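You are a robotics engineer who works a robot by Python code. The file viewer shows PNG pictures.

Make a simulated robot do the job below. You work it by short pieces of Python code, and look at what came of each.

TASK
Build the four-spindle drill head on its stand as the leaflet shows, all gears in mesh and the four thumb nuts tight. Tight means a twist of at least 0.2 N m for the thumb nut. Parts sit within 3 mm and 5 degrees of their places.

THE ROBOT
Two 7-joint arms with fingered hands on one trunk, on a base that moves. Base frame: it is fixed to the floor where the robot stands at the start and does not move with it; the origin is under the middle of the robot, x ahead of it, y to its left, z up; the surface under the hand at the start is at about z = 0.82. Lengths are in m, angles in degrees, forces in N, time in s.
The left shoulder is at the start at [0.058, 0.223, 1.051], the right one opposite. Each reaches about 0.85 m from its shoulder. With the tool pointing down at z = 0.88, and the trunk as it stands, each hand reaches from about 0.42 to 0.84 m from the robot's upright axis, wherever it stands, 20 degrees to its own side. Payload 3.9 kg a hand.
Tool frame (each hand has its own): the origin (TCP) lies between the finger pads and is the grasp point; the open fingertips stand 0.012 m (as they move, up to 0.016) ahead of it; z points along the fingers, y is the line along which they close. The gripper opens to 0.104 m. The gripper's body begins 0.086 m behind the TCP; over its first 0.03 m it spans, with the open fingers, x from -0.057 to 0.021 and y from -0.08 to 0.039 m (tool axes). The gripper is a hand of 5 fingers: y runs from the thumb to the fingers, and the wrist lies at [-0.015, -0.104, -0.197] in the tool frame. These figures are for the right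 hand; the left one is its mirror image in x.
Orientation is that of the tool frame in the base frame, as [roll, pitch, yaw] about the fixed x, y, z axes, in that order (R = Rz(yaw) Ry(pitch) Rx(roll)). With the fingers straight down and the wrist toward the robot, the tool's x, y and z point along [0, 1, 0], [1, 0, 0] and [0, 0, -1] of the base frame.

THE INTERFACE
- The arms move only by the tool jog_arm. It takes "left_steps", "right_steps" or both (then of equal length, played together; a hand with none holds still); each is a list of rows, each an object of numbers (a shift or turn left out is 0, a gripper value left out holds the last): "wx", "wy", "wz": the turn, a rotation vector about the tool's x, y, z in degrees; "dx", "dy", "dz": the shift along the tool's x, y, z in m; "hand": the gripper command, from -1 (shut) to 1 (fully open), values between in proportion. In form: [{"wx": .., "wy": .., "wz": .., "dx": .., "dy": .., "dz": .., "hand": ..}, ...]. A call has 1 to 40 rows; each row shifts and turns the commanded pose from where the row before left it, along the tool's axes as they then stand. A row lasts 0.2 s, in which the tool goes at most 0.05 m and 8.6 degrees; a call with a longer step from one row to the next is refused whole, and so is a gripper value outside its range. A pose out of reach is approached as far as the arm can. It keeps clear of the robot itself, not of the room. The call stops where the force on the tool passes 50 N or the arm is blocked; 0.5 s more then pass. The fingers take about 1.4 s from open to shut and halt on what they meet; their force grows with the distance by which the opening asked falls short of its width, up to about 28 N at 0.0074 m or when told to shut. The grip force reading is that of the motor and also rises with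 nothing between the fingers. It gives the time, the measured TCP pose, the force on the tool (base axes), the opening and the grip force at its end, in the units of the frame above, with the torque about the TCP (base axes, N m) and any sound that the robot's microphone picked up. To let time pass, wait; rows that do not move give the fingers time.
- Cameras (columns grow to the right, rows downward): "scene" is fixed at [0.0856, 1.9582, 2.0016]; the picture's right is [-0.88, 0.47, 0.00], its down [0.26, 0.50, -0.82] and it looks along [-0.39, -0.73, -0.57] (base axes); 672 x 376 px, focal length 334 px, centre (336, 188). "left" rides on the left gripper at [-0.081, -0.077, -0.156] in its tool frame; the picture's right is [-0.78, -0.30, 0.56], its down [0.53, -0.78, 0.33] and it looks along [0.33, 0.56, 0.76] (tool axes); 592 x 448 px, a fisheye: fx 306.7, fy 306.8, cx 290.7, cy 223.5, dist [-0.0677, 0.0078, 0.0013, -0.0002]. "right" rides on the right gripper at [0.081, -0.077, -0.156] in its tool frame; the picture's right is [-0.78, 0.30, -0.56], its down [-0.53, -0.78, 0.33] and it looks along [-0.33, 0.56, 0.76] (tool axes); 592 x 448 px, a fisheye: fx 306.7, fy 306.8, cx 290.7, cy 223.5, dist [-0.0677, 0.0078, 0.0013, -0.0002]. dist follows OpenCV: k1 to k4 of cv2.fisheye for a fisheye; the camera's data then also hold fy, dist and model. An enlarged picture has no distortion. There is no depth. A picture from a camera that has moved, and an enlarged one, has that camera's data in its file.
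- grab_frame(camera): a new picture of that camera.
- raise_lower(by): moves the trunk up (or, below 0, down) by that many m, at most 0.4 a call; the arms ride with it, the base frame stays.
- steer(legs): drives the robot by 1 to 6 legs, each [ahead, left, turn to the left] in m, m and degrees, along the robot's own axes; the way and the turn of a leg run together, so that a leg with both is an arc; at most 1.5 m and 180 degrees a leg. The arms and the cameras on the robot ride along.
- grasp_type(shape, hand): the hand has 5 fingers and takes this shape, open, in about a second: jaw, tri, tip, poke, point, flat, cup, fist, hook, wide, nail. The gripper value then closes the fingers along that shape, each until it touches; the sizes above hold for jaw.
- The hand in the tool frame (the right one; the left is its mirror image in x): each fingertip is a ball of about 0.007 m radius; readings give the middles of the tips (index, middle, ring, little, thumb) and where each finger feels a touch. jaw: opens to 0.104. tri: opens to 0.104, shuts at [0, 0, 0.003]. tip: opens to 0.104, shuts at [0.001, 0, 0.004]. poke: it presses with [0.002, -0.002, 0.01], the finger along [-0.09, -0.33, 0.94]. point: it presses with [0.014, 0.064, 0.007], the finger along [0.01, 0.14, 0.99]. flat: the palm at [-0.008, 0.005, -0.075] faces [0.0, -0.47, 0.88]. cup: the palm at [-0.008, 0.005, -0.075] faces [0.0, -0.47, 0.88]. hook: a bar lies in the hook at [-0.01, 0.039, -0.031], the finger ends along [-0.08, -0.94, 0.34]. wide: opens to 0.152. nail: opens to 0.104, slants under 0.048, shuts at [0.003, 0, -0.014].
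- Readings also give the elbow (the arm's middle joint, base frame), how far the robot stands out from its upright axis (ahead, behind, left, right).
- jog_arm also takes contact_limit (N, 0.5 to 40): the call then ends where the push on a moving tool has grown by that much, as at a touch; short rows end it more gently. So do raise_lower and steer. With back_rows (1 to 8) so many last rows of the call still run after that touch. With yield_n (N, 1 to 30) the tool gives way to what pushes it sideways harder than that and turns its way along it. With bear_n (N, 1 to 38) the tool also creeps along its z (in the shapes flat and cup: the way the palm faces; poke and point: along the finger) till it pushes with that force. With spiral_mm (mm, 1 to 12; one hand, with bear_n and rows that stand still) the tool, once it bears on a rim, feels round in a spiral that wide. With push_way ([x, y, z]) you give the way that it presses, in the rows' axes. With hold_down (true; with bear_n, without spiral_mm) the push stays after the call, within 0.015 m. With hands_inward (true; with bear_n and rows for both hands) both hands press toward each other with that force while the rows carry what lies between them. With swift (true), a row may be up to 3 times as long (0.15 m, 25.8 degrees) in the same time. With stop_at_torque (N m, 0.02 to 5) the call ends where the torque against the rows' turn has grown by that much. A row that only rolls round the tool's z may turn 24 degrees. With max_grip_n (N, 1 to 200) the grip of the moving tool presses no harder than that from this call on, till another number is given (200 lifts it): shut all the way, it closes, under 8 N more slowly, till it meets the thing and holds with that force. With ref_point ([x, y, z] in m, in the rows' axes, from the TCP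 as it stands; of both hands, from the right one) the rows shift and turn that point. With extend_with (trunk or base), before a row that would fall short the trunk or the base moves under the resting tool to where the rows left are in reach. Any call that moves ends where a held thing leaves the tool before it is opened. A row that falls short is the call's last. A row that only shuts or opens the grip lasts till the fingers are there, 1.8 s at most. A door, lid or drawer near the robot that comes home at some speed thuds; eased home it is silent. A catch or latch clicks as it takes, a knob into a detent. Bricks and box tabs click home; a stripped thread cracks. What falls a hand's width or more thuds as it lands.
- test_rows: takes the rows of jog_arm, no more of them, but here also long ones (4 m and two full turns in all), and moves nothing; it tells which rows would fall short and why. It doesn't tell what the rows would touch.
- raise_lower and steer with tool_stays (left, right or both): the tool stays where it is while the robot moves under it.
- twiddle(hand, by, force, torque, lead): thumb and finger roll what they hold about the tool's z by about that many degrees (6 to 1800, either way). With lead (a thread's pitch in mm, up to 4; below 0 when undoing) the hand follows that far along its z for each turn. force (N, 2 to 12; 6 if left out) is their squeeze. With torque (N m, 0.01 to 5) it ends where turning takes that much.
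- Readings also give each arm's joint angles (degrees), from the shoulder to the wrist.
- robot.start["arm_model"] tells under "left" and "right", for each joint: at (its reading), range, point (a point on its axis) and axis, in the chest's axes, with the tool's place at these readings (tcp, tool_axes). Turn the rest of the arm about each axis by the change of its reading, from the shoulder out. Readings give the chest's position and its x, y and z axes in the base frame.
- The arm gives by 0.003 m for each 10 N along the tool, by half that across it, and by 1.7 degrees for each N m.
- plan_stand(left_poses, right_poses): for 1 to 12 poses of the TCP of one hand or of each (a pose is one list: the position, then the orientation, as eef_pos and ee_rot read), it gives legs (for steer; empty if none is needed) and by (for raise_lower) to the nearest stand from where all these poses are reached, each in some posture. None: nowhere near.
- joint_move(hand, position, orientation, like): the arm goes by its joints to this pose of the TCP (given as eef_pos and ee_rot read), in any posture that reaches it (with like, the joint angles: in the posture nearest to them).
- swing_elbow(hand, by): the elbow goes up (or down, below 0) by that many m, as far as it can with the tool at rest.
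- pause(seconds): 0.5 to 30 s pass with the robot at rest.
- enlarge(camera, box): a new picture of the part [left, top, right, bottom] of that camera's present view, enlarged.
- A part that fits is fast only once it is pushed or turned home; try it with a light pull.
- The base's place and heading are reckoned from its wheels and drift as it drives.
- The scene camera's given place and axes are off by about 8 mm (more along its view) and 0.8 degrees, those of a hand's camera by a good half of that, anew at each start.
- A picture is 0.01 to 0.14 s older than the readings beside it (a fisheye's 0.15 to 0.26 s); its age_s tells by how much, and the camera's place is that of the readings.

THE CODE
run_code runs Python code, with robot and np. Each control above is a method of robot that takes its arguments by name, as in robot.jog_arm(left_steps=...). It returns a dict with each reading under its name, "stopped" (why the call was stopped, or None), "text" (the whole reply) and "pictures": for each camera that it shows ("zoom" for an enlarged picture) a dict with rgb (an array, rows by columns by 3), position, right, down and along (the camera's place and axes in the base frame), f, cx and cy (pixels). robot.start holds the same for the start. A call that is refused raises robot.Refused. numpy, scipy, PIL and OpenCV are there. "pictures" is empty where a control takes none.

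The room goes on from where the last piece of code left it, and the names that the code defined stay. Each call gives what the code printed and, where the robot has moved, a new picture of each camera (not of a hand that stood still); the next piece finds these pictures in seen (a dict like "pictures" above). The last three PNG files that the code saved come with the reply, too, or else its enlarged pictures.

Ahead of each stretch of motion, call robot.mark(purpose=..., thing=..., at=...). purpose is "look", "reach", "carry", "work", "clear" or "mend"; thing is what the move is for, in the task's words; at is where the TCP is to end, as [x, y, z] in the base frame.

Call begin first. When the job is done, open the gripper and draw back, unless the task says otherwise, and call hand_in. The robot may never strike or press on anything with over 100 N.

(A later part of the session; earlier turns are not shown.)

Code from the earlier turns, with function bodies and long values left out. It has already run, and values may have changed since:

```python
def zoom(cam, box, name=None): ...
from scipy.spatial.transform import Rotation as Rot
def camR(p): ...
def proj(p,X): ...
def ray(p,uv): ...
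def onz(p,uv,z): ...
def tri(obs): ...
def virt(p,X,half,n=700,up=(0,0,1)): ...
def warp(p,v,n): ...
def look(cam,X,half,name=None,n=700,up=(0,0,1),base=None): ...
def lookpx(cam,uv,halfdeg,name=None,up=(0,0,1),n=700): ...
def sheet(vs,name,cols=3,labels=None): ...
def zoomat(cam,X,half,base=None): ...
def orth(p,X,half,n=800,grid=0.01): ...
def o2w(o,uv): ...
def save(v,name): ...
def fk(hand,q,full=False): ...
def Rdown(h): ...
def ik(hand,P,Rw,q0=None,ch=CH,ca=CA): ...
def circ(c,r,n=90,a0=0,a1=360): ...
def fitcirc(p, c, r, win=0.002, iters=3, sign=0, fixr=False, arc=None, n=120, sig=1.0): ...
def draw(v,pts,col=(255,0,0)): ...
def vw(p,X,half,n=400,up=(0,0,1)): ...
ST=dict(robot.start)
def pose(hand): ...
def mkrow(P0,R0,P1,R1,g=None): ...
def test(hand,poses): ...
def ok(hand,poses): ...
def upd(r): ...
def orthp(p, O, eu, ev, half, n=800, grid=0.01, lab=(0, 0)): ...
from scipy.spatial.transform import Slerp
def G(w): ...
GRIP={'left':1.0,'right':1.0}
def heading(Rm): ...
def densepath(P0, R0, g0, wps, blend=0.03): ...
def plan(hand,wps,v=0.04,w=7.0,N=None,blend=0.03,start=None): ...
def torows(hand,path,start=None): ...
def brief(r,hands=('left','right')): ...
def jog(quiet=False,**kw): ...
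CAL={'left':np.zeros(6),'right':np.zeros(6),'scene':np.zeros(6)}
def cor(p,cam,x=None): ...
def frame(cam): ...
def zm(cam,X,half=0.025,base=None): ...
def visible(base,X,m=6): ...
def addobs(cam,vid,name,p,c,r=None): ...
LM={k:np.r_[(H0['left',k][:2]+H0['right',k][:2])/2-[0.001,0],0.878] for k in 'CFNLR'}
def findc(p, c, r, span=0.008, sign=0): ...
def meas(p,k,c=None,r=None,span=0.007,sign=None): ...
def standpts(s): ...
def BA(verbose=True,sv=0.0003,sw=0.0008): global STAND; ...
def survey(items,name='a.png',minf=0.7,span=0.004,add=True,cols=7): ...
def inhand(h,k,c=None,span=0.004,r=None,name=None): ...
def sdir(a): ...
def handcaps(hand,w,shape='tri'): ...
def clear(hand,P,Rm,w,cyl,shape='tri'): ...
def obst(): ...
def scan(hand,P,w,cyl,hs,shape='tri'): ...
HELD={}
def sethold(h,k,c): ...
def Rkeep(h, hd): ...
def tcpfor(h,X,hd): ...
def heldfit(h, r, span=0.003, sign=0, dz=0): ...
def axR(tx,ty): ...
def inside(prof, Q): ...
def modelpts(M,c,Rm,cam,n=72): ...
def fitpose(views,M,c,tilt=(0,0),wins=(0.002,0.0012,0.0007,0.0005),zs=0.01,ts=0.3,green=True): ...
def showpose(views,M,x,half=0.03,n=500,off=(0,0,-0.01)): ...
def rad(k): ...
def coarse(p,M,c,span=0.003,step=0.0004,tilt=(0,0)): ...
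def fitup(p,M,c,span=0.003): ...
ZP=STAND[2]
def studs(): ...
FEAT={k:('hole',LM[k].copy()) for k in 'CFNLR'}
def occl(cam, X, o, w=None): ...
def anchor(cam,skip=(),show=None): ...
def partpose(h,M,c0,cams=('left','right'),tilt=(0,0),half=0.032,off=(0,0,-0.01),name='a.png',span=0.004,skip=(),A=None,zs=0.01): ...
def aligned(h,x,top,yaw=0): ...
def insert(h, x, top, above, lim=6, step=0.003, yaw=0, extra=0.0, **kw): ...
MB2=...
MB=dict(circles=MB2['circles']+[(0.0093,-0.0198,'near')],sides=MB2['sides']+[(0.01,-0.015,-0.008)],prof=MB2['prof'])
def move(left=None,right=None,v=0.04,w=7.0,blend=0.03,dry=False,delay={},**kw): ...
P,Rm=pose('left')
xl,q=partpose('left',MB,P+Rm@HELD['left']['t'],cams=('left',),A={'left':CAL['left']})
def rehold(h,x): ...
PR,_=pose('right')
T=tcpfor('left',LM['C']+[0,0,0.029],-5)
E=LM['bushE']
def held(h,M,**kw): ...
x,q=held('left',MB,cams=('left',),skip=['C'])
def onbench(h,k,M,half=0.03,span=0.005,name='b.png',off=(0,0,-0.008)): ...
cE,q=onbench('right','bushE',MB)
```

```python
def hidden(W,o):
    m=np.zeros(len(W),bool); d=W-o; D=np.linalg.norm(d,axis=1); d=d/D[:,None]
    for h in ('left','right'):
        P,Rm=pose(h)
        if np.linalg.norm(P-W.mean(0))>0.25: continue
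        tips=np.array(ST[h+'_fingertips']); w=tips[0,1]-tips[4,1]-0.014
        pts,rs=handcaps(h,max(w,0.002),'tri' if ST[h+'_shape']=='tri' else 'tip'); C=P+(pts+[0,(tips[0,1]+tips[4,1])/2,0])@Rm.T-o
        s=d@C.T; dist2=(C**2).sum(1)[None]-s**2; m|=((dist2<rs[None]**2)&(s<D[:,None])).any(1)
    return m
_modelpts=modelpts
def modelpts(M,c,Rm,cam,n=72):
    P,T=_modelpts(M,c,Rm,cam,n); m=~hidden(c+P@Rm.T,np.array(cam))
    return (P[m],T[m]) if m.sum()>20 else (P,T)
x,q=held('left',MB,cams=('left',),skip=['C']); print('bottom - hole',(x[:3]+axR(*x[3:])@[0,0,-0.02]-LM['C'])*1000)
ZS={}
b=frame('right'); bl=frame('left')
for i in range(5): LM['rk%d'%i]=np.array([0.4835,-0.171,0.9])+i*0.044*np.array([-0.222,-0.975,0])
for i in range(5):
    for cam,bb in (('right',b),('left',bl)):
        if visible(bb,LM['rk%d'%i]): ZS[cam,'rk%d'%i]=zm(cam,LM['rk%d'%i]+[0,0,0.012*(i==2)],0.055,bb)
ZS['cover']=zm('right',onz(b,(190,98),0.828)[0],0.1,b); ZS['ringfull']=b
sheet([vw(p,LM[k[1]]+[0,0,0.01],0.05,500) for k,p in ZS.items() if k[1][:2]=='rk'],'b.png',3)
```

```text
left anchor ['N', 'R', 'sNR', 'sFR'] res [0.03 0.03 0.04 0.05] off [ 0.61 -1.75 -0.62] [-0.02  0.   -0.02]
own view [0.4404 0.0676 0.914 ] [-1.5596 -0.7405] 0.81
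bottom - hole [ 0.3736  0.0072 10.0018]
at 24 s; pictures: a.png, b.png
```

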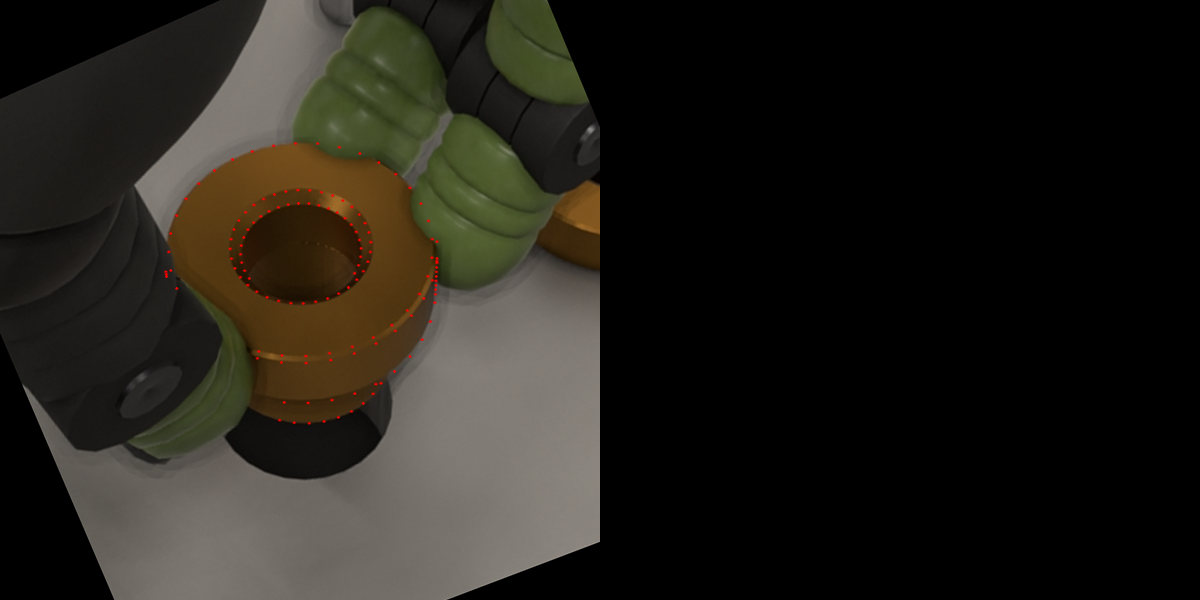

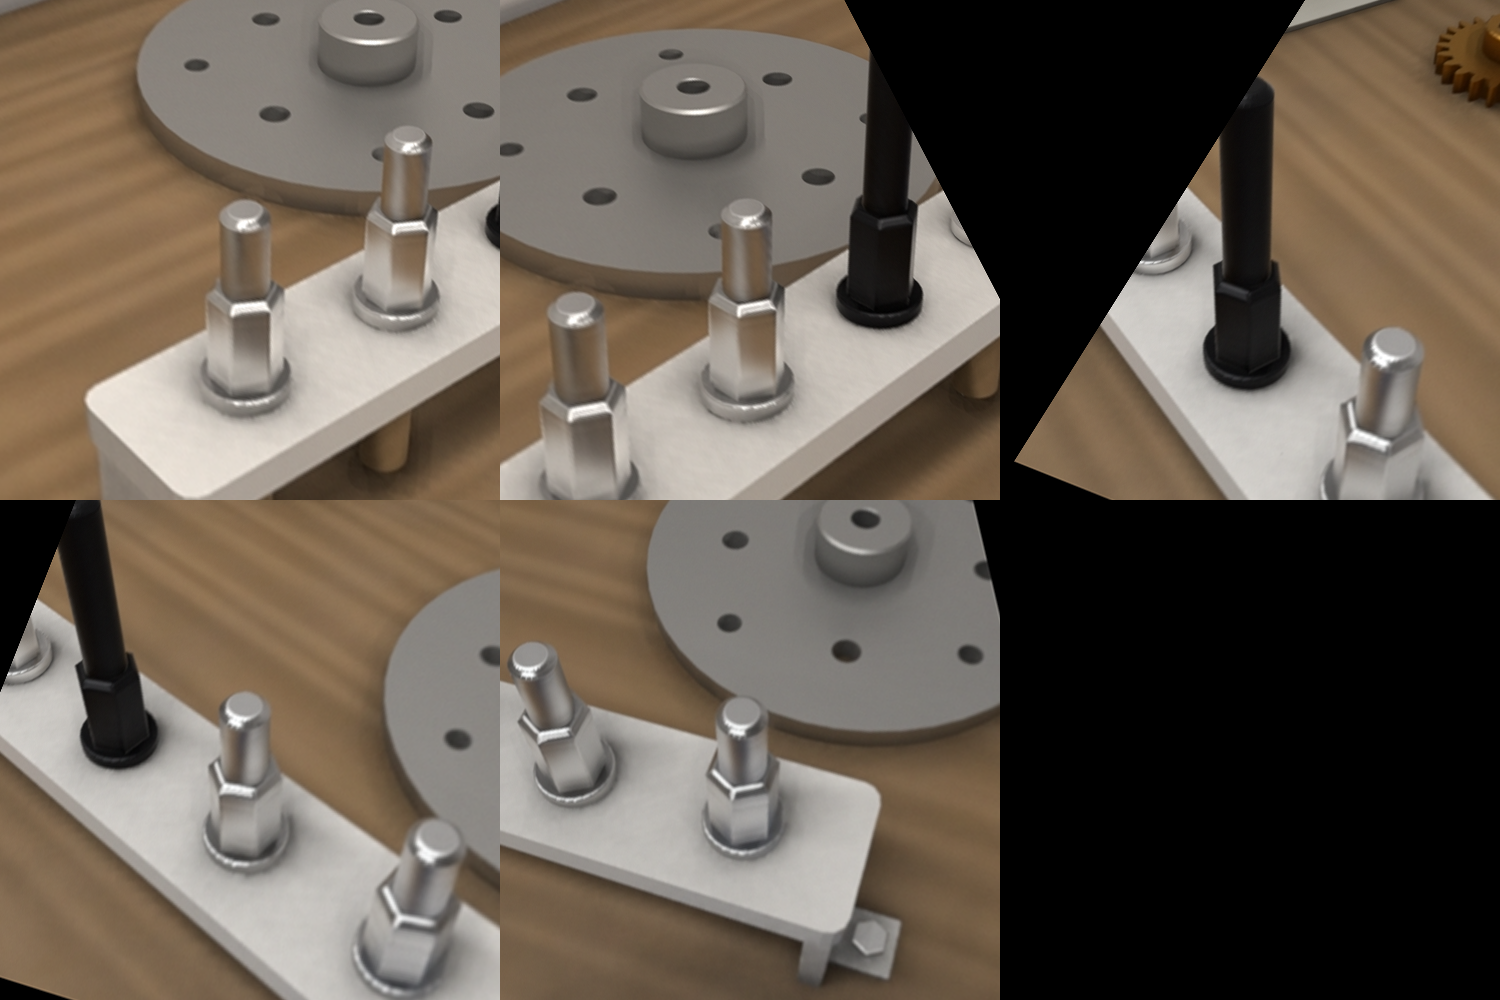

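```python
def inspath(h,x,top,above,step=0.003,yaw=0,extra=0.0):
    Pt,Rt=aligned(h,x,top,yaw); P,Rm=pose(h); A=Pt+[0,0,above]
    n1=int(max(2,np.ceil(np.linalg.norm(A-P)/0.004),np.ceil(np.degrees(Rot.from_matrix(Rm.T@Rt).magnitude())/3)))
    sl=Slerp([0,1],Rot.from_matrix([Rm,Rt])); path=[]
    for s in np.arange(1,n1+1)/n1:
        e=1-(1-s)**2; path.append((np.r_[(P+(A-P)*e)[:2],(P+(A-P)*s)[2]],sl(e).as_matrix(),GRIP[h]))
    n2=int(np.ceil((above+extra)/step))
    path+=[(A-[0,0,(above+extra)*s],Rt,GRIP[h]) for s in np.arange(1,n2+1)/n2]
    return path,Pt
def insert(h,x,top,above,lim=6,step=0.003,yaw=0,extra=0.0,other=None,**kw):
    path,Pt=inspath(h,x,top,above,step,yaw,extra); rows={h+'_steps':torows(h,path)}
    if other:
        o='right' if h=='left' else 'left'; rows[o+'_steps']=torows(o,plan(o,other,N=len(path))[0])
    r=jog(**rows,contact_limit=lim,**kw)
    print('  left to go mm',(pose(h)[0]-Pt)*1000); return r
x[3:]*=0.7; x[:2]-=[0.0001,0.0001]
TR=cE+[0,0,0.0005]-Rdown(-20)@[0,0.001,0]
robot.mark(purpose='carry',thing='bushing',at=(LM['C']+[0,0,0.013]).tolist())
r=insert('left',x,LM['C']+[0,0,0.0135],0.009,lim=8,other=[(TR+[0,0,0.015],Rdown(-20)),(TR,)])
LM['bushE']=cE
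x,q=held('left',MB2,cams=('left',),skip=['C']); print((x[:3]-LM['C'])*1000)
cE,q=onbench('right','bushE',MB); P,Rm=pose('right'); print(Rm.T@(cE-P)*1000)
```

```text
t 26.1 stopped: None
  left [0.4387 0.0657 0.8956] hd -4.8 tilt -0.2 -0.3 F [0.0, -0.8, 0.7] M [-0.01, -0.01, -0.02] open 0.0206 grip 15.0
  right [ 0.4111 -0.4523  0.8399] hd -19.9 tilt -0.2 0.1 F [0.8, 0.1, -1.0] M [-0.01, -0.02, -0.01] open 0.0421 grip 0.1
   > left_touch: [[-0.0057, 0.0121, 0.0041], [0.0068, 0.0138, 0.0027], -, -, [0.0001, -0.0133, 0.0038]]
   > left joints allow a turn about the tool's z of: [240.0, -130.0]
   > right joints allow a turn about the tool's z of: [320.0, -30.0]
  left to go mm [ 0.0208 -0.0604 -1.2961]
left anchor ['N', 'R', 'sNL', 'sNR'] res [0.06 0.02 0.06 0.12] off [-0.39  0.54 -2.23] [ 0.01  0.09 -0.02]
own view [0.44   0.0675 0.8966] [-0.1269 -0.2011] 0.81
[-0.2439  0.3988 12.5905]
bushE [ 0.4129 -0.4516  0.8397] moved mm [0.2765 0.3145 0.    ] q 0.81
[1.2729 1.4478 0.1603]
at 26 s; pictures: scene, right, left, a.png, b.png
```

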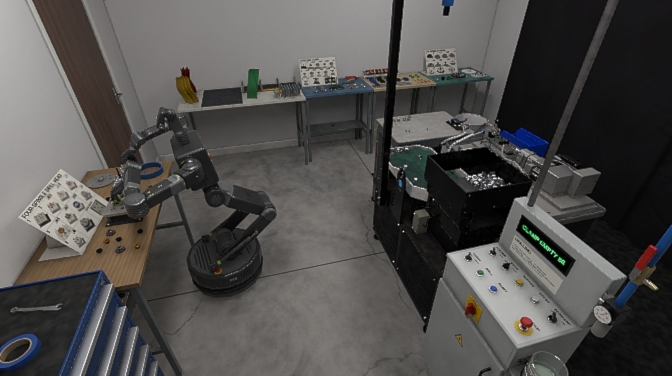

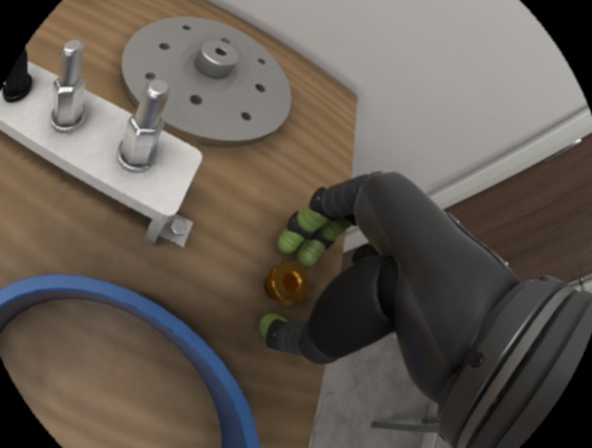

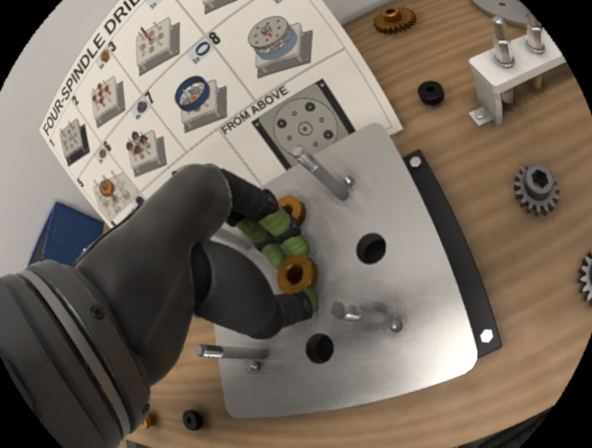

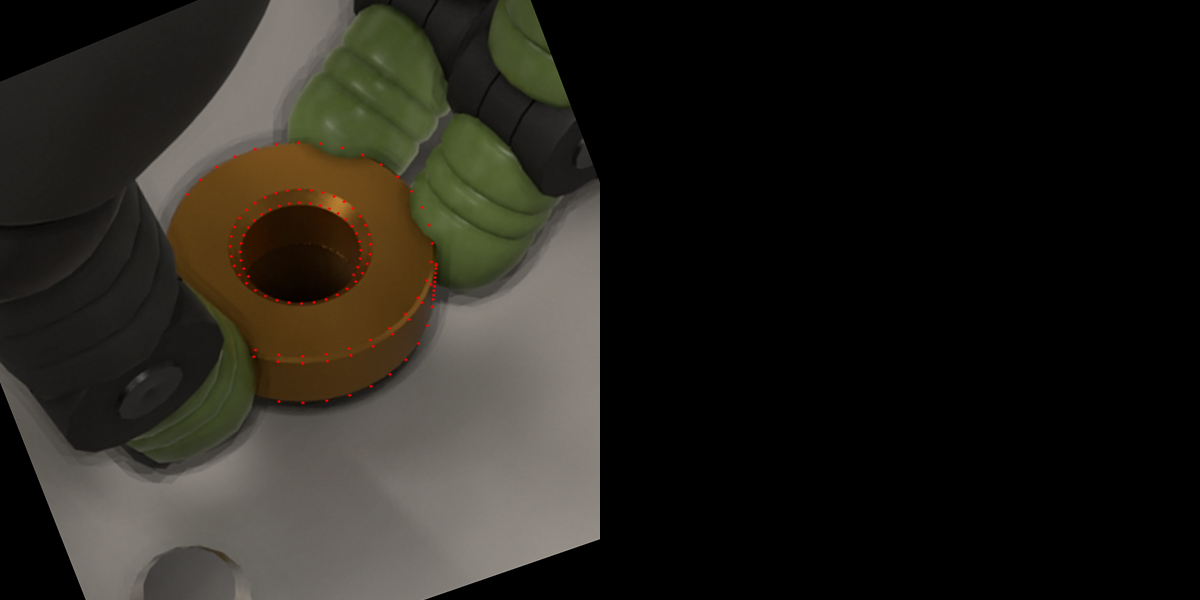

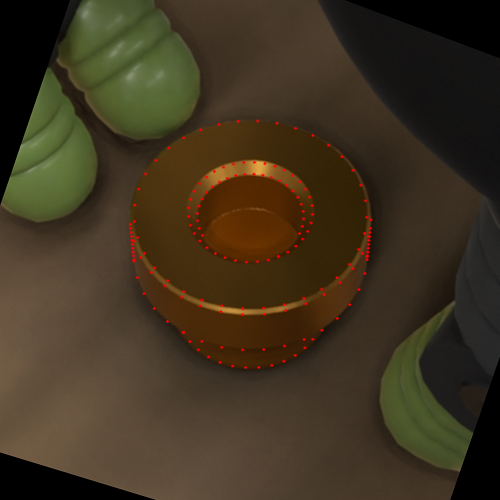

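```python
robot.mark(purpose='clear',thing='bushing',at=(pose('left')[0]).tolist())
r=jog(left_steps=[dict(dx=0.0),dict(hand=G(0.035))],right_steps=[dict(dx=0.001),dict(hand=-1.0)],max_grip_n=15)
x,q=partpose('left',MB2,LM['C']+[0,0,0.008],cams=('left',),skip='C',off=(0,0,-0.004),name='b.png'); print('seated?',(x[:3]-LM['C'])*1000)
assert abs(x[2]-ZP-0.008)<0.0015
FEAT['C']=(MB2,LM['C']+[0,0,0.008])
cE,q=onbench('right','bushE',MB,name='c.png'); sethold('right','bushE',cE); print(HELD['right']['t'])
PL,_=pose('left'); PR,_=pose('right'); A=LM['bushA']
T=tcpfor('right',LM['R']+[0,0,0.029],-65)
robot.mark(purpose='carry',thing='bushing',at=T.tolist())
r=move(left=[((PL[0],PL[1],0.985),Rdown(-5)),((0.50,0.25,0.985),Rdown(-35)),((A[0],A[1],0.93),Rdown(-45),G(0.042)),((A[0],A[1],0.875),)],
       right=[((PR[0],PR[1],0.95),),((0.41,-0.33,1.0),Rkeep('right',-30)),((T[0],T[1],0.99),Rkeep('right',-65)),(T,)],blend=0.035)
x,q=held('right',MB,cams=('right',),skip=['R']); print('bottom - hole',(x[:3]+axR(*x[3:])@[0,0,-0.02]-LM['R'])*1000)
cA,q=onbench('left','bushA',MB); print(r['right_joint angles'])
```

```text
t 28.2 stopped: None
  left [0.4384 0.0658 0.8952] hd -4.8 tilt -0.3 -0.3 F [1.0, -0.2, 3.0] M [0.02, 0.05, 0.03] open 0.0329 grip 0.0
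  right [ 0.4108 -0.4505  0.8407] hd -19.9 tilt -0.2 0.1 F [0.4, -0.8, -0.7] M [0.0, -0.01, 0.0] open 0.0212 grip 10.8
   > left_touch: [-, [0.0134, 0.0226, 0.0124], -, -, [-0.003, -0.0274, 0.0123]]
   > right_touch: [[0.0055, 0.0108, 0.003], [-0.0073, 0.0116, 0.0042], -, -, [-0.0003, -0.0146, 0.0026]]
   > left joints allow a turn about the tool's z of: [240.0, -130.0]
   > right joints allow a turn about the tool's z of: [320.0, -30.0]
left anchor ['N', 'R', 'sNL', 'sNR', 'sFR'] res [0.07 0.01 0.06 0.1  0.09] off [ 0.12  1.19 -2.18] [ 0.05  0.08 -0.1 ]
own view [0.4407 0.0673 0.8921] [0.4457 0.4426] 0.76
seated? [0.374  0.2256 8.1144]
bushE [ 0.4109 -0.4515  0.8397] moved mm [-1.7544  0.4178 -0.    ] q 0.73
[-0.0009  0.0004  0.001 ]
t 33.2 stopped: None
  left [0.5411 0.3002 0.8756] hd -45.4 tilt 0.2 -0.3 F [0.5, 1.2, 0.1] M [-0.04, 0.02, 0.03] open 0.0387 grip 0.0
  right [0.4298 0.0205 0.9115] hd -65.0 tilt -0.2 -0.0 F [-0.6, -0.3, -0.5] M [0.0, 0.0, -0.03] open 0.0197 grip 15.0
   > right_touch: [[0.005, 0.0107, 0.0024], [-0.0082, 0.0118, 0.0036], -, -, [-0.0002, -0.014, 0.0031]]
   > left joints allow a turn about the tool's z of: [140.0, -200.0]
   > right joints allow a turn about the tool's z of: [240.0, -130.0]
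right anchor ['N', 'L', 'sFL'] res [0.03 0.02 0.11] off [ 1.09 -0.46  1.53] [ 0.03 -0.   -0.05]
own view [0.4276 0.0208 0.913 ] [ 1.6712 -3.1577] 0.88
bottom - hole [-0.5198  3.0877  8.9727]
bushA [0.5418 0.2984 0.8397] moved mm [ 1.1351 -1.5539  0.    ] q 0.74
[120.8, -2.5, -102.2, 94.1, -83.6, 110.4, -24.2]
at 33 s; pictures: scene, right, left, c.png, a.png, b.png
```

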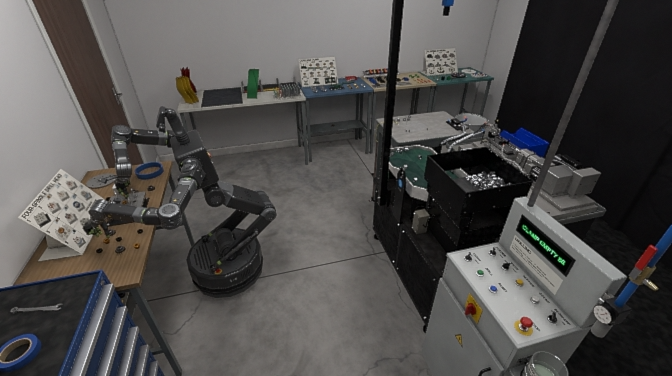

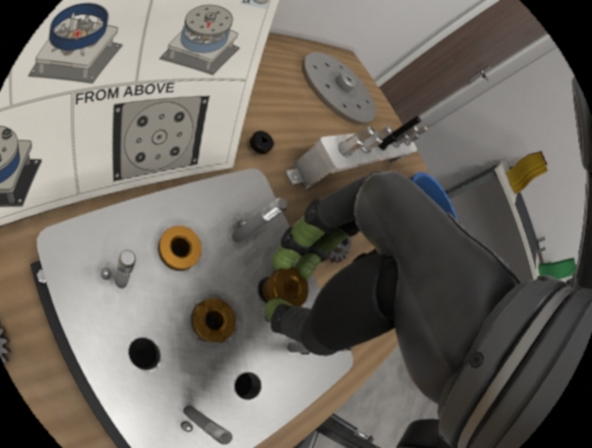

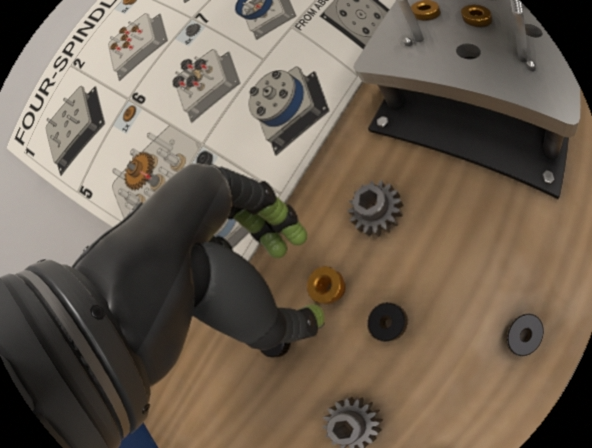

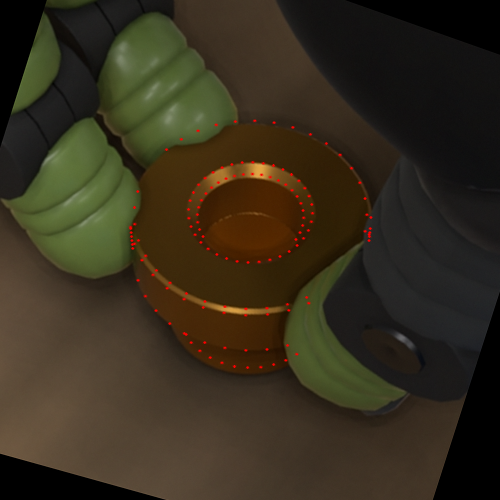

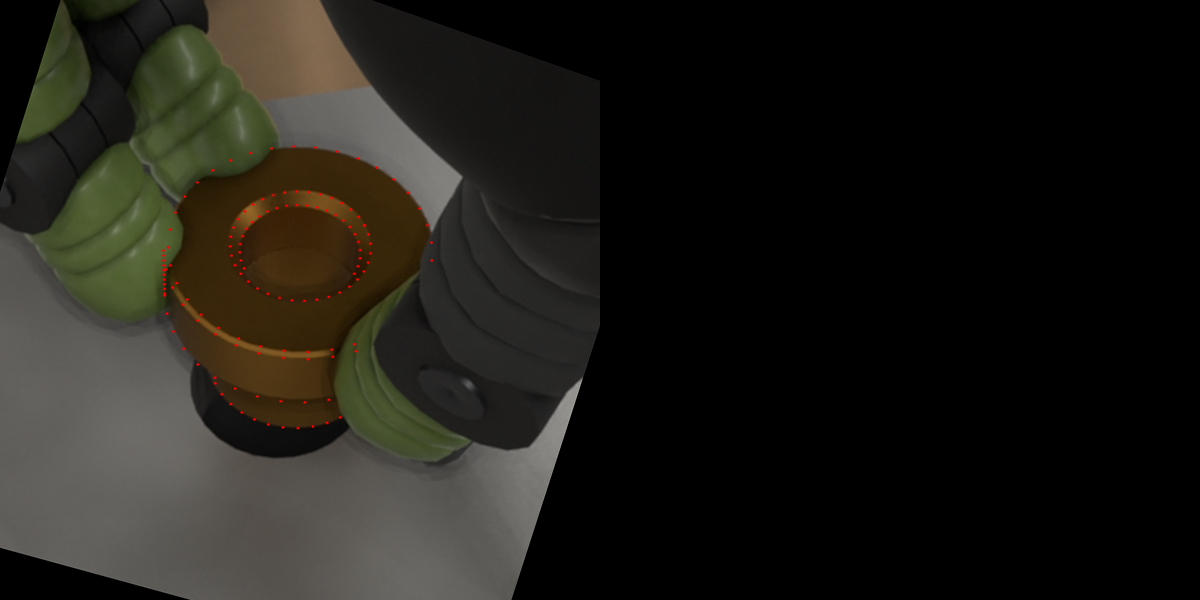

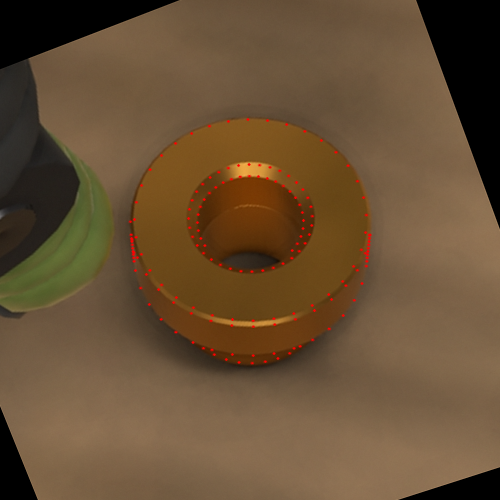

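```python
def soften(x,L,k=0.8):
    b=x[:3]+axR(*x[3:5])@[0,0,-L]; y=x.copy(); y[3:5]*=k; y[:3]=b-axR(*y[3:5])@[0,0,-L]; return y
TL=cA+[0,0,0.0003]-Rdown(-45)@[0,0.001,0]; LM['bushA']=cA
robot.mark(purpose='carry',thing='bushing',at=(LM['R']+[0,0,0.013]).tolist())
r=insert('right',soften(x,0.02),LM['R']+[0,0,0.0145],0.009,lim=8,other=[(TL+[0,0,0.015],Rdown(-45)),(TL,)])
x,q=held('right',MB2,cams=('right',),skip=['R']); print((x[:3]-LM['R'])*1000)
cA,q=onbench('left','bushA',MB); P,Rm=pose('left'); tA=Rm.T@(cA-P); print(tA*1000)
```

```text
t 35.6 stopped: stopped in row 5 (right hand): the force on the tool changed by as much as was asked; the commanded pose now lies on the row's line, as far along as the tool got
  left [0.5408 0.2983 0.8406] hd -44.9 tilt -0.3 0.2 F [-0.7, 0.7, 0.0] M [-0.01, 0.01, -0.02] open 0.0387 grip 0.0
  right [0.4327 0.0159 0.9001] hd -65.0 tilt -0.3 -3.0 F [-0.4, 1.7, -0.7] M [0.03, 0.0, 0.02] open 0.0195 grip 14.5
   > right_touch: [[0.0043, 0.0095, 0.0031], [-0.0074, 0.0125, 0.0034], -, -, [-0.0023, -0.0145, 0.0034]]
   > left joints allow a turn about the tool's z of: [150.0, -180.0]
   > right joints allow a turn about the tool's z of: [240.0, -130.0]
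   > stopped in row 5 (right hand): the force on the tool changed by as much as was asked; the commanded pose now lies on the row's line, as far along as the tool got
  left to go mm [ 1.5656 -1.9435  3.1246]
right anchor ['C', 'N', 'L', 'sFL', 'sFR'] res [0.28 0.05 0.05 0.06 0.04] off [1.55 0.44 1.4 ] [-0.01  0.    0.01]
own view [0.4296 0.0195 0.9027] [ 1.6607 -1.4133] 0.9
[ 0.4195  1.1837 18.6226]
bushA [0.5404 0.2982 0.8397] moved mm [-1.3532 -0.161  -0.    ] q 0.87
[-0.3323 -0.2337  0.8608]
at 36 s; pictures: scene, right, left, a.png, b.png
```

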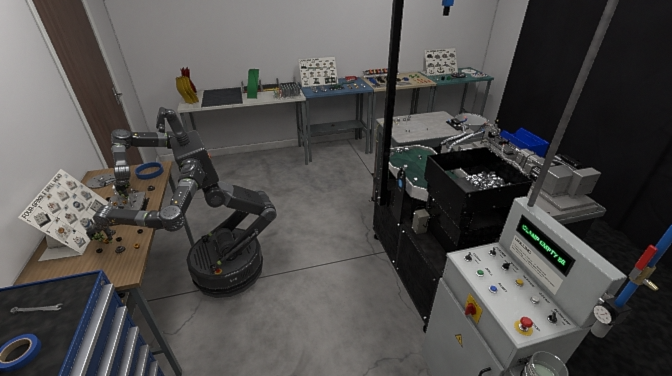

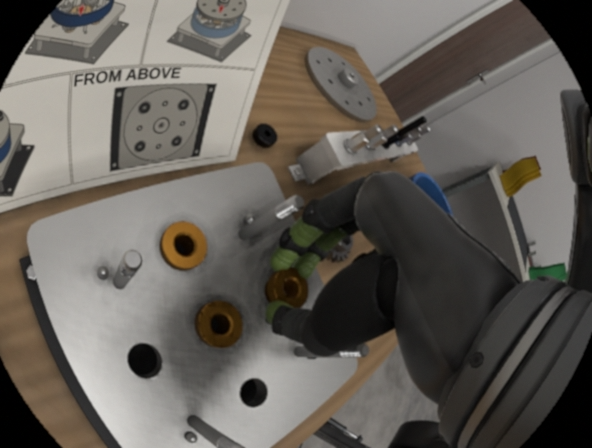

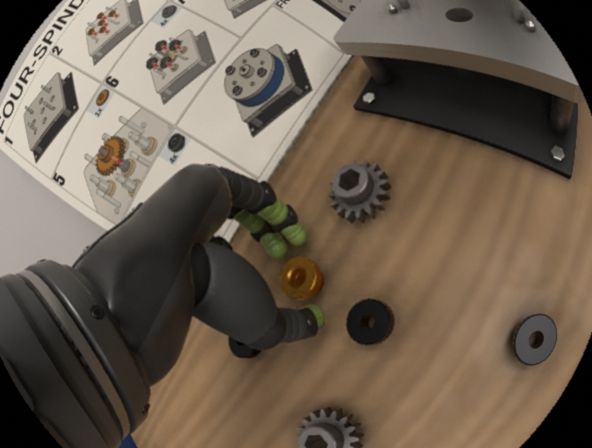

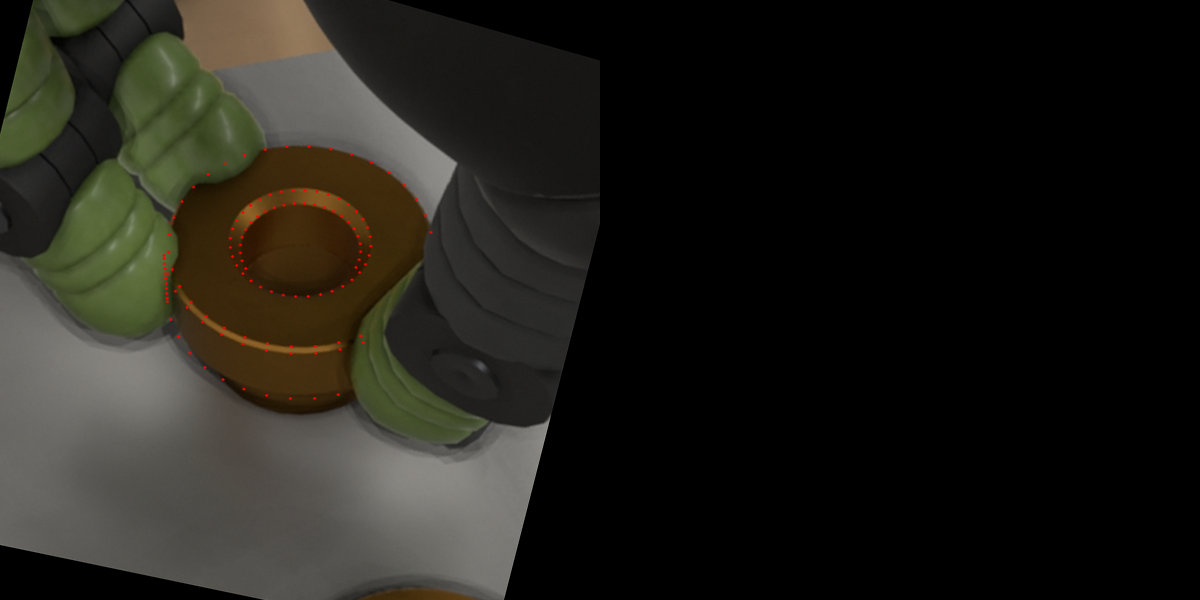

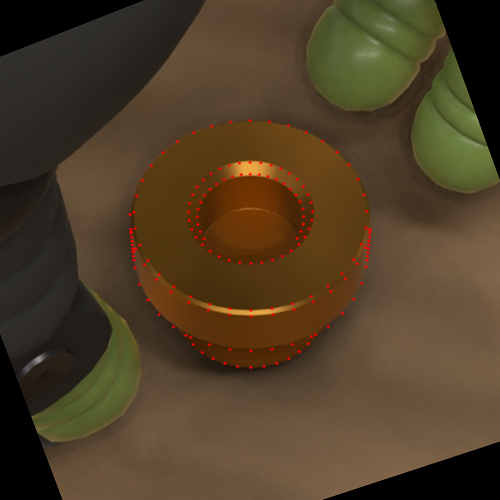

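```python
P,Rm=pose('right'); d=np.array([-0.0003,0.0006,0])
path=[(P+d-[0,0,0.0014*i],Rm,-1.0) for i in range(1,4)]
robot.mark(purpose='work',thing='bushing',at=path[-1][0].tolist())
r=jog(right_steps=torows('right',path)+[dict(dx=0.0)],left_steps=[dict(dy=-0.001,dz=0.0005),dict(dx=0.0),dict(dx=0.0),dict(hand=-1.0)],contact_limit=12,max_grip_n=15)
x,q=held('right',MB2,cams=('right',),skip=['R']); print((x[:3]-LM['R'])*1000)
```

```text
t 37.7 stopped: None
  left [0.5406 0.2999 0.8413] hd -44.9 tilt -0.3 0.2 F [-0.5, 0.5, -0.8] M [0.02, 0.04, 0.02] open 0.0164 grip 10.5
  right [0.4338 0.0176 0.8975] hd -65.0 tilt -0.3 -3.0 F [0.2, 2.3, -0.5] M [0.01, 0.0, 0.0] open 0.0191 grip 14.9
   > left_touch: [[-0.0073, 0.0106, 0.0049], [0.0066, 0.0108, 0.0046], -, -, [-0.0002, -0.0147, 0.0034]]
   > right_touch: [[0.0064, 0.0105, 0.0028], [-0.0064, 0.0124, 0.0037], -, -, [-0.0026, -0.0143, 0.0028]]
   > left joints allow a turn about the tool's z of: [150.0, -180.0]
   > right joints allow a turn about the tool's z of: [240.0, -130.0]
right anchor ['C', 'N', 'L', 'sFL', 'sFR'] res [0.27 0.02 0.02 0.04 0.04] off [ 1.57 -0.3   1.53] [ 0.01 -0.04 -0.04]
own view [0.4294 0.0184 0.8981] [0.033  0.5144] 0.9
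[ 0.2355  0.0642 14.0263]
at 38 s; pictures: scene, left, a.png
```

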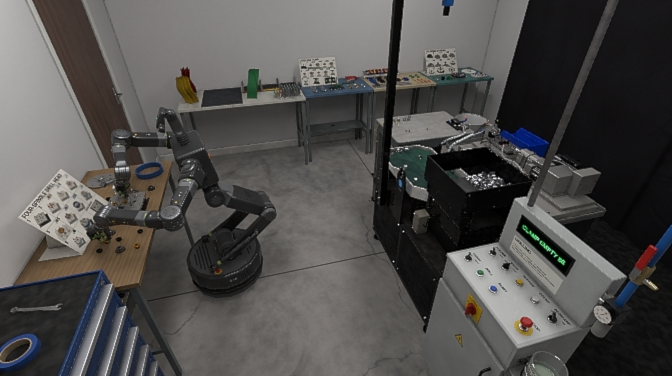

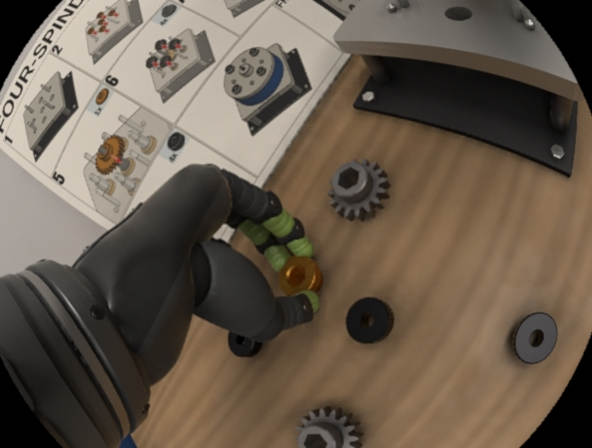

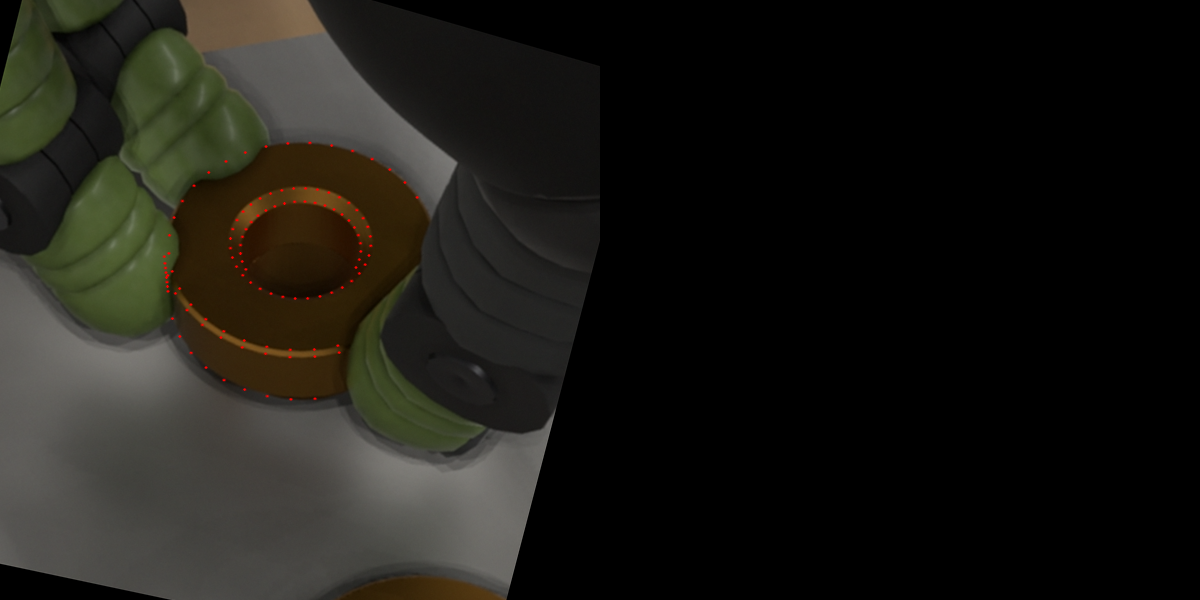

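```python
robot.mark(purpose='clear',thing='bushing',at=(pose('right')[0]).tolist())
r=jog(right_steps=[dict(hand=G(0.035))])
x,q=partpose('right',MB2,LM['R']+[0,0,0.008],cams=('right',),skip='R',off=(0,0,-0.004),name='b.png'); print('seated?',(x[:3]-LM['R'])*1000)
FEAT['R']=(MB2,LM['R']+[0,0,0.008])
cA,q=onbench('left','bushA',MB,name='c.png'); sethold('left','bushA',cA); print(HELD['left']['t'])
def side(p,X,half,n=700,grid=0.005):
    a=np.array(X)-p['position']; a[2]=0; a/=np.linalg.norm(a); e=np.cross(a,[0,0,1])
    return orthp(p,X,e,[0,0,-1],half,n,grid,lab=(0,-X[2]))
vs=[side(cor(ZS['left','rk1'],'left'),LM['rk1'],0.06),side(cor(ZS['right','rk2'],'right'),LM['rk2'],0.06),side(cor(ZS['right','rk3'],'right'),LM['rk3'],0.06),side(cor(ZS['left','rk0'],'left'),LM['rk0'],0.06)]
sheet(vs,'a.png',2)
```

```text
t 39.2 stopped: None
  right [0.432  0.0174 0.8974] hd -65.0 tilt -0.3 -3.0 F [-0.8, -0.4, -0.7] M [-0.02, 0.03, -0.02] open 0.0349 grip 0.0
   > left_mean force: [0.19, 0.08, -0.07]
   > left_touch: [[-0.007, 0.0112, 0.0049], [0.0062, 0.0115, 0.0043], -, -, [-0.0007, -0.0135, 0.0024]]
   > right_mean force: [-0.25, 0.31, -0.34]
   > right joints allow a turn about the tool's z of: [240.0, -130.0]
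right anchor ['C', 'N', 'L', 'sFL'] res [0.28 0.06 0.04 0.1 ] off [ 0.51 -1.47  1.13] [-0.02  0.02 -0.06]
own view [0.429  0.0182 0.8925] [0.0019 0.0702] 0.89
seated? [-0.1738 -0.1151  8.5095]
bushA [0.5409 0.2986 0.8397] moved mm [-0.8176  0.1725  0.    ] q 0.81
[-0.0007  0.0012  0.0015]
at 39 s; pictures: scene, right, b.png, c.png, a.png
```

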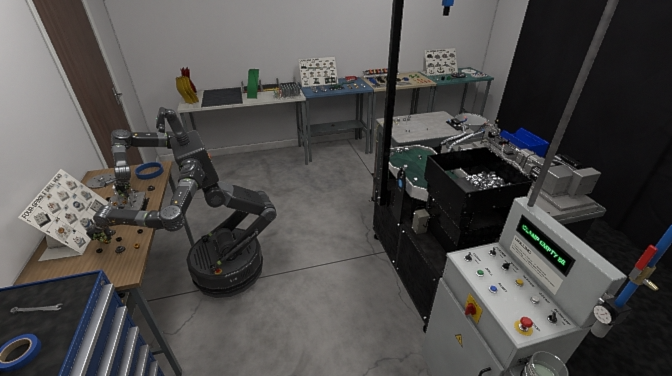

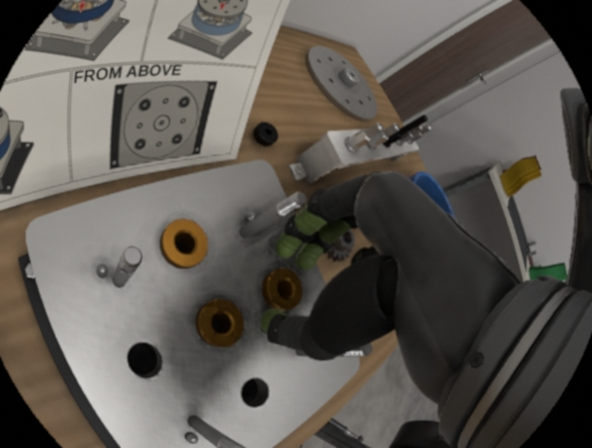

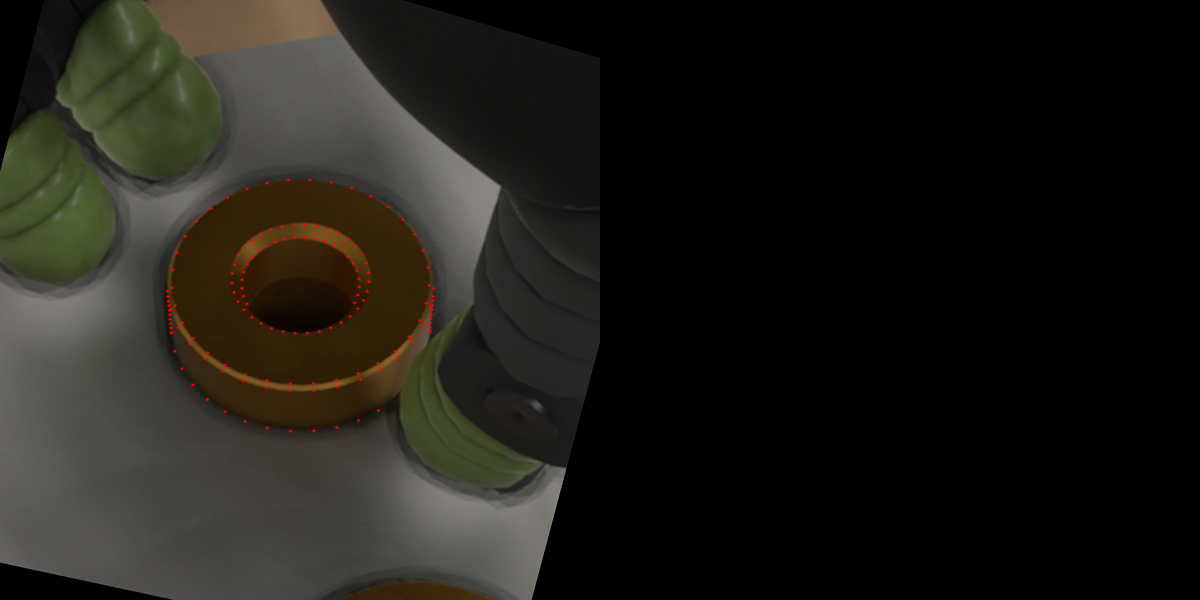

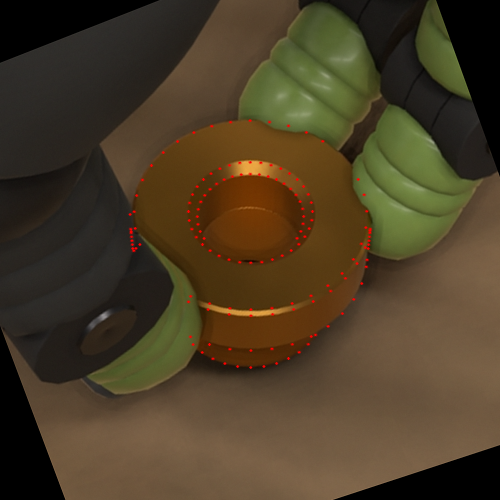

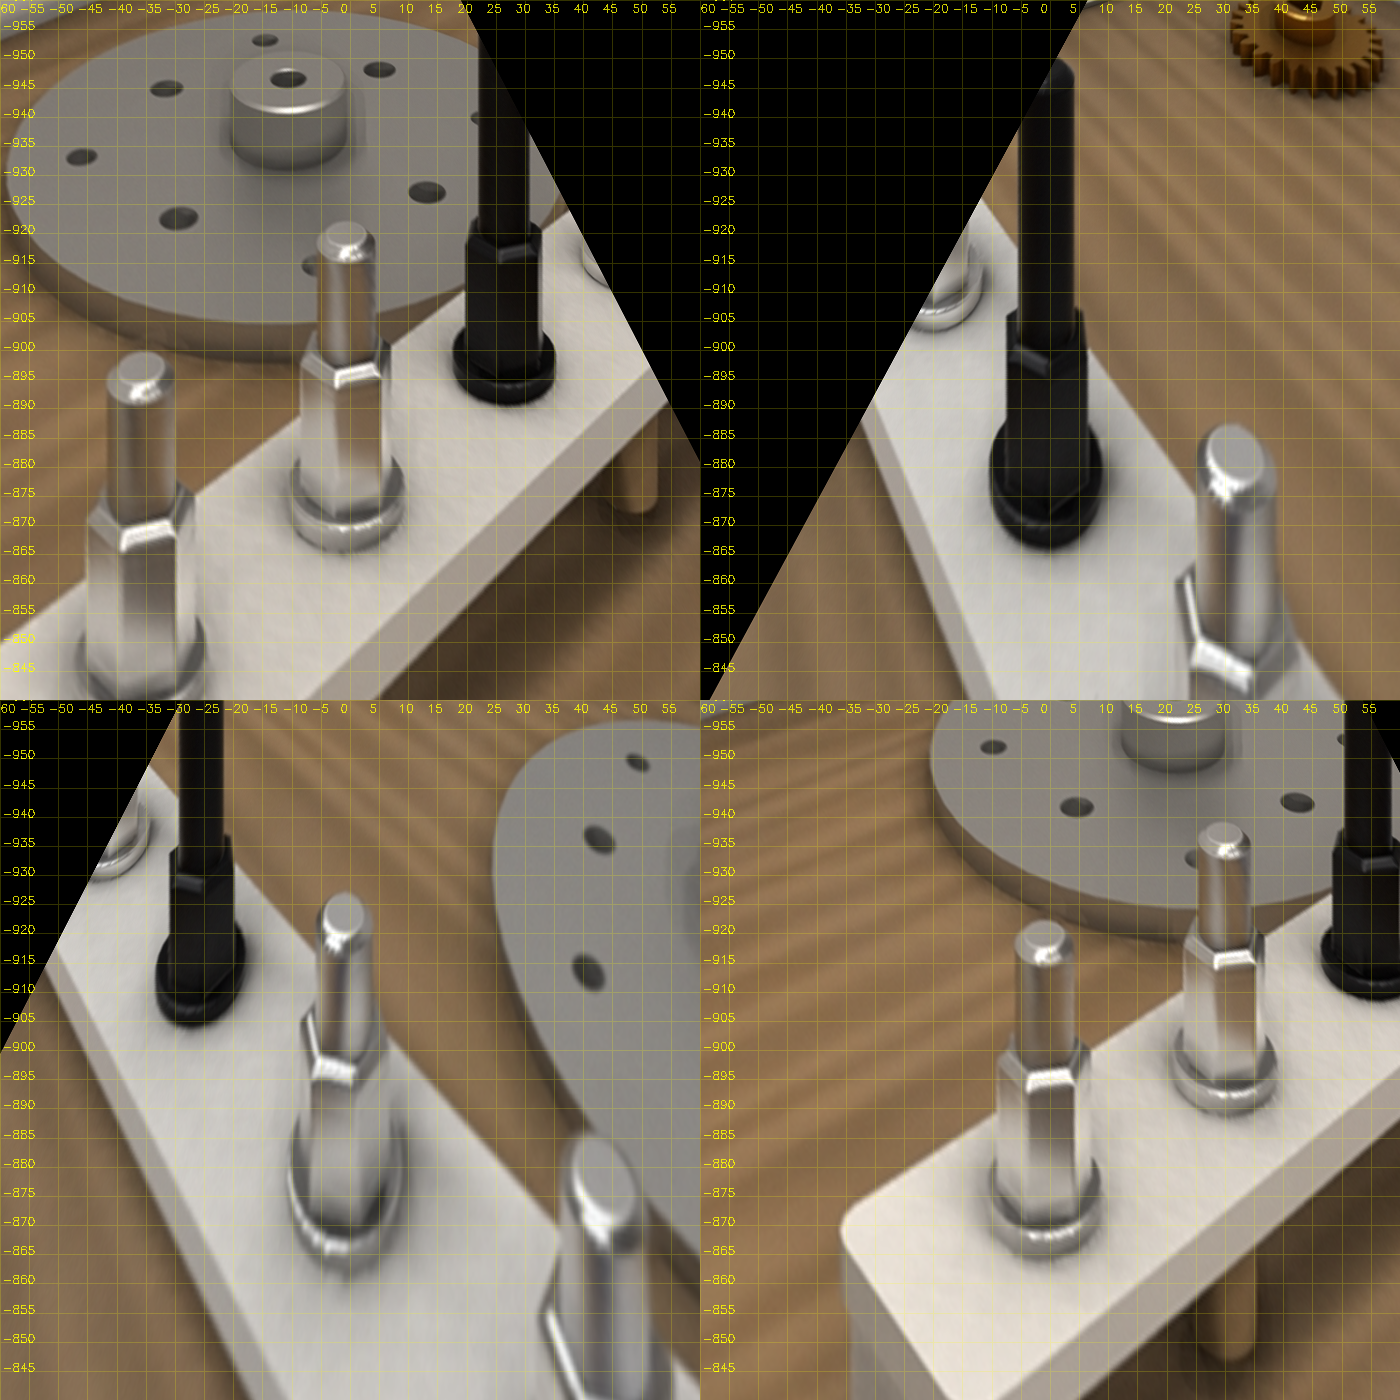

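```python
PL,_=pose('left'); PR,_=pose('right'); D=LM['rk2']
T=tcpfor('left',LM['N']+[0,0,0.029],-55)
robot.mark(purpose='carry',thing='bushing',at=T.tolist())
r=move(right=[((PR[0],PR[1],0.985),Rdown(-65)),((0.45,-0.15,1.0),Rdown(-35)),((D[0],D[1],0.985),Rdown(-13))],
       left=[((PL[0],PL[1],0.93),),((0.48,0.22,0.995),Rkeep('left',-50)),((T[0],T[1],0.99),Rkeep('left',-55)),(T,)],delay={'left':3},blend=0.035)
x,q=held('left',MB,cams=('left',),skip=['N']); print('bottom - hole',(x[:3]+axR(*x[3:])@[0,0,-0.02]-LM['N'])*1000)
```

```text
t 43.6 stopped: None
  left [0.3915 0.0777 0.9105] hd -54.9 tilt 0.0 0.4 F [-0.1, 0.5, -1.2] M [-0.02, -0.02, -0.03] open 0.017 grip 10.2
  right [ 0.4633 -0.2556  0.9856] hd -13.0 tilt -0.1 0.1 F [-0.9, 0.9, -0.1] M [-0.03, 0.03, 0.01] open 0.0354 grip 0.2
   > left_touch: [[-0.0073, 0.0104, 0.0037], [0.0069, 0.0111, 0.0044], -, -, [-0.0003, -0.013, 0.003]]
   > left joints allow a turn about the tool's z of: [200.0, -180.0]
   > right joints allow a turn about the tool's z of: [300.0, -50.0]
left anchor ['C', 'R', 'sNR'] res [0.06 0.22 0.13] off [0.27 1.41 0.55] [0.08 0.05 0.01]
own view [0.3917 0.0784 0.9114] [0.6972 0.3581] 0.82
bottom - hole [0.0225 0.4599 7.3992]
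at 44 s; pictures: scene, right, left, a.png
```

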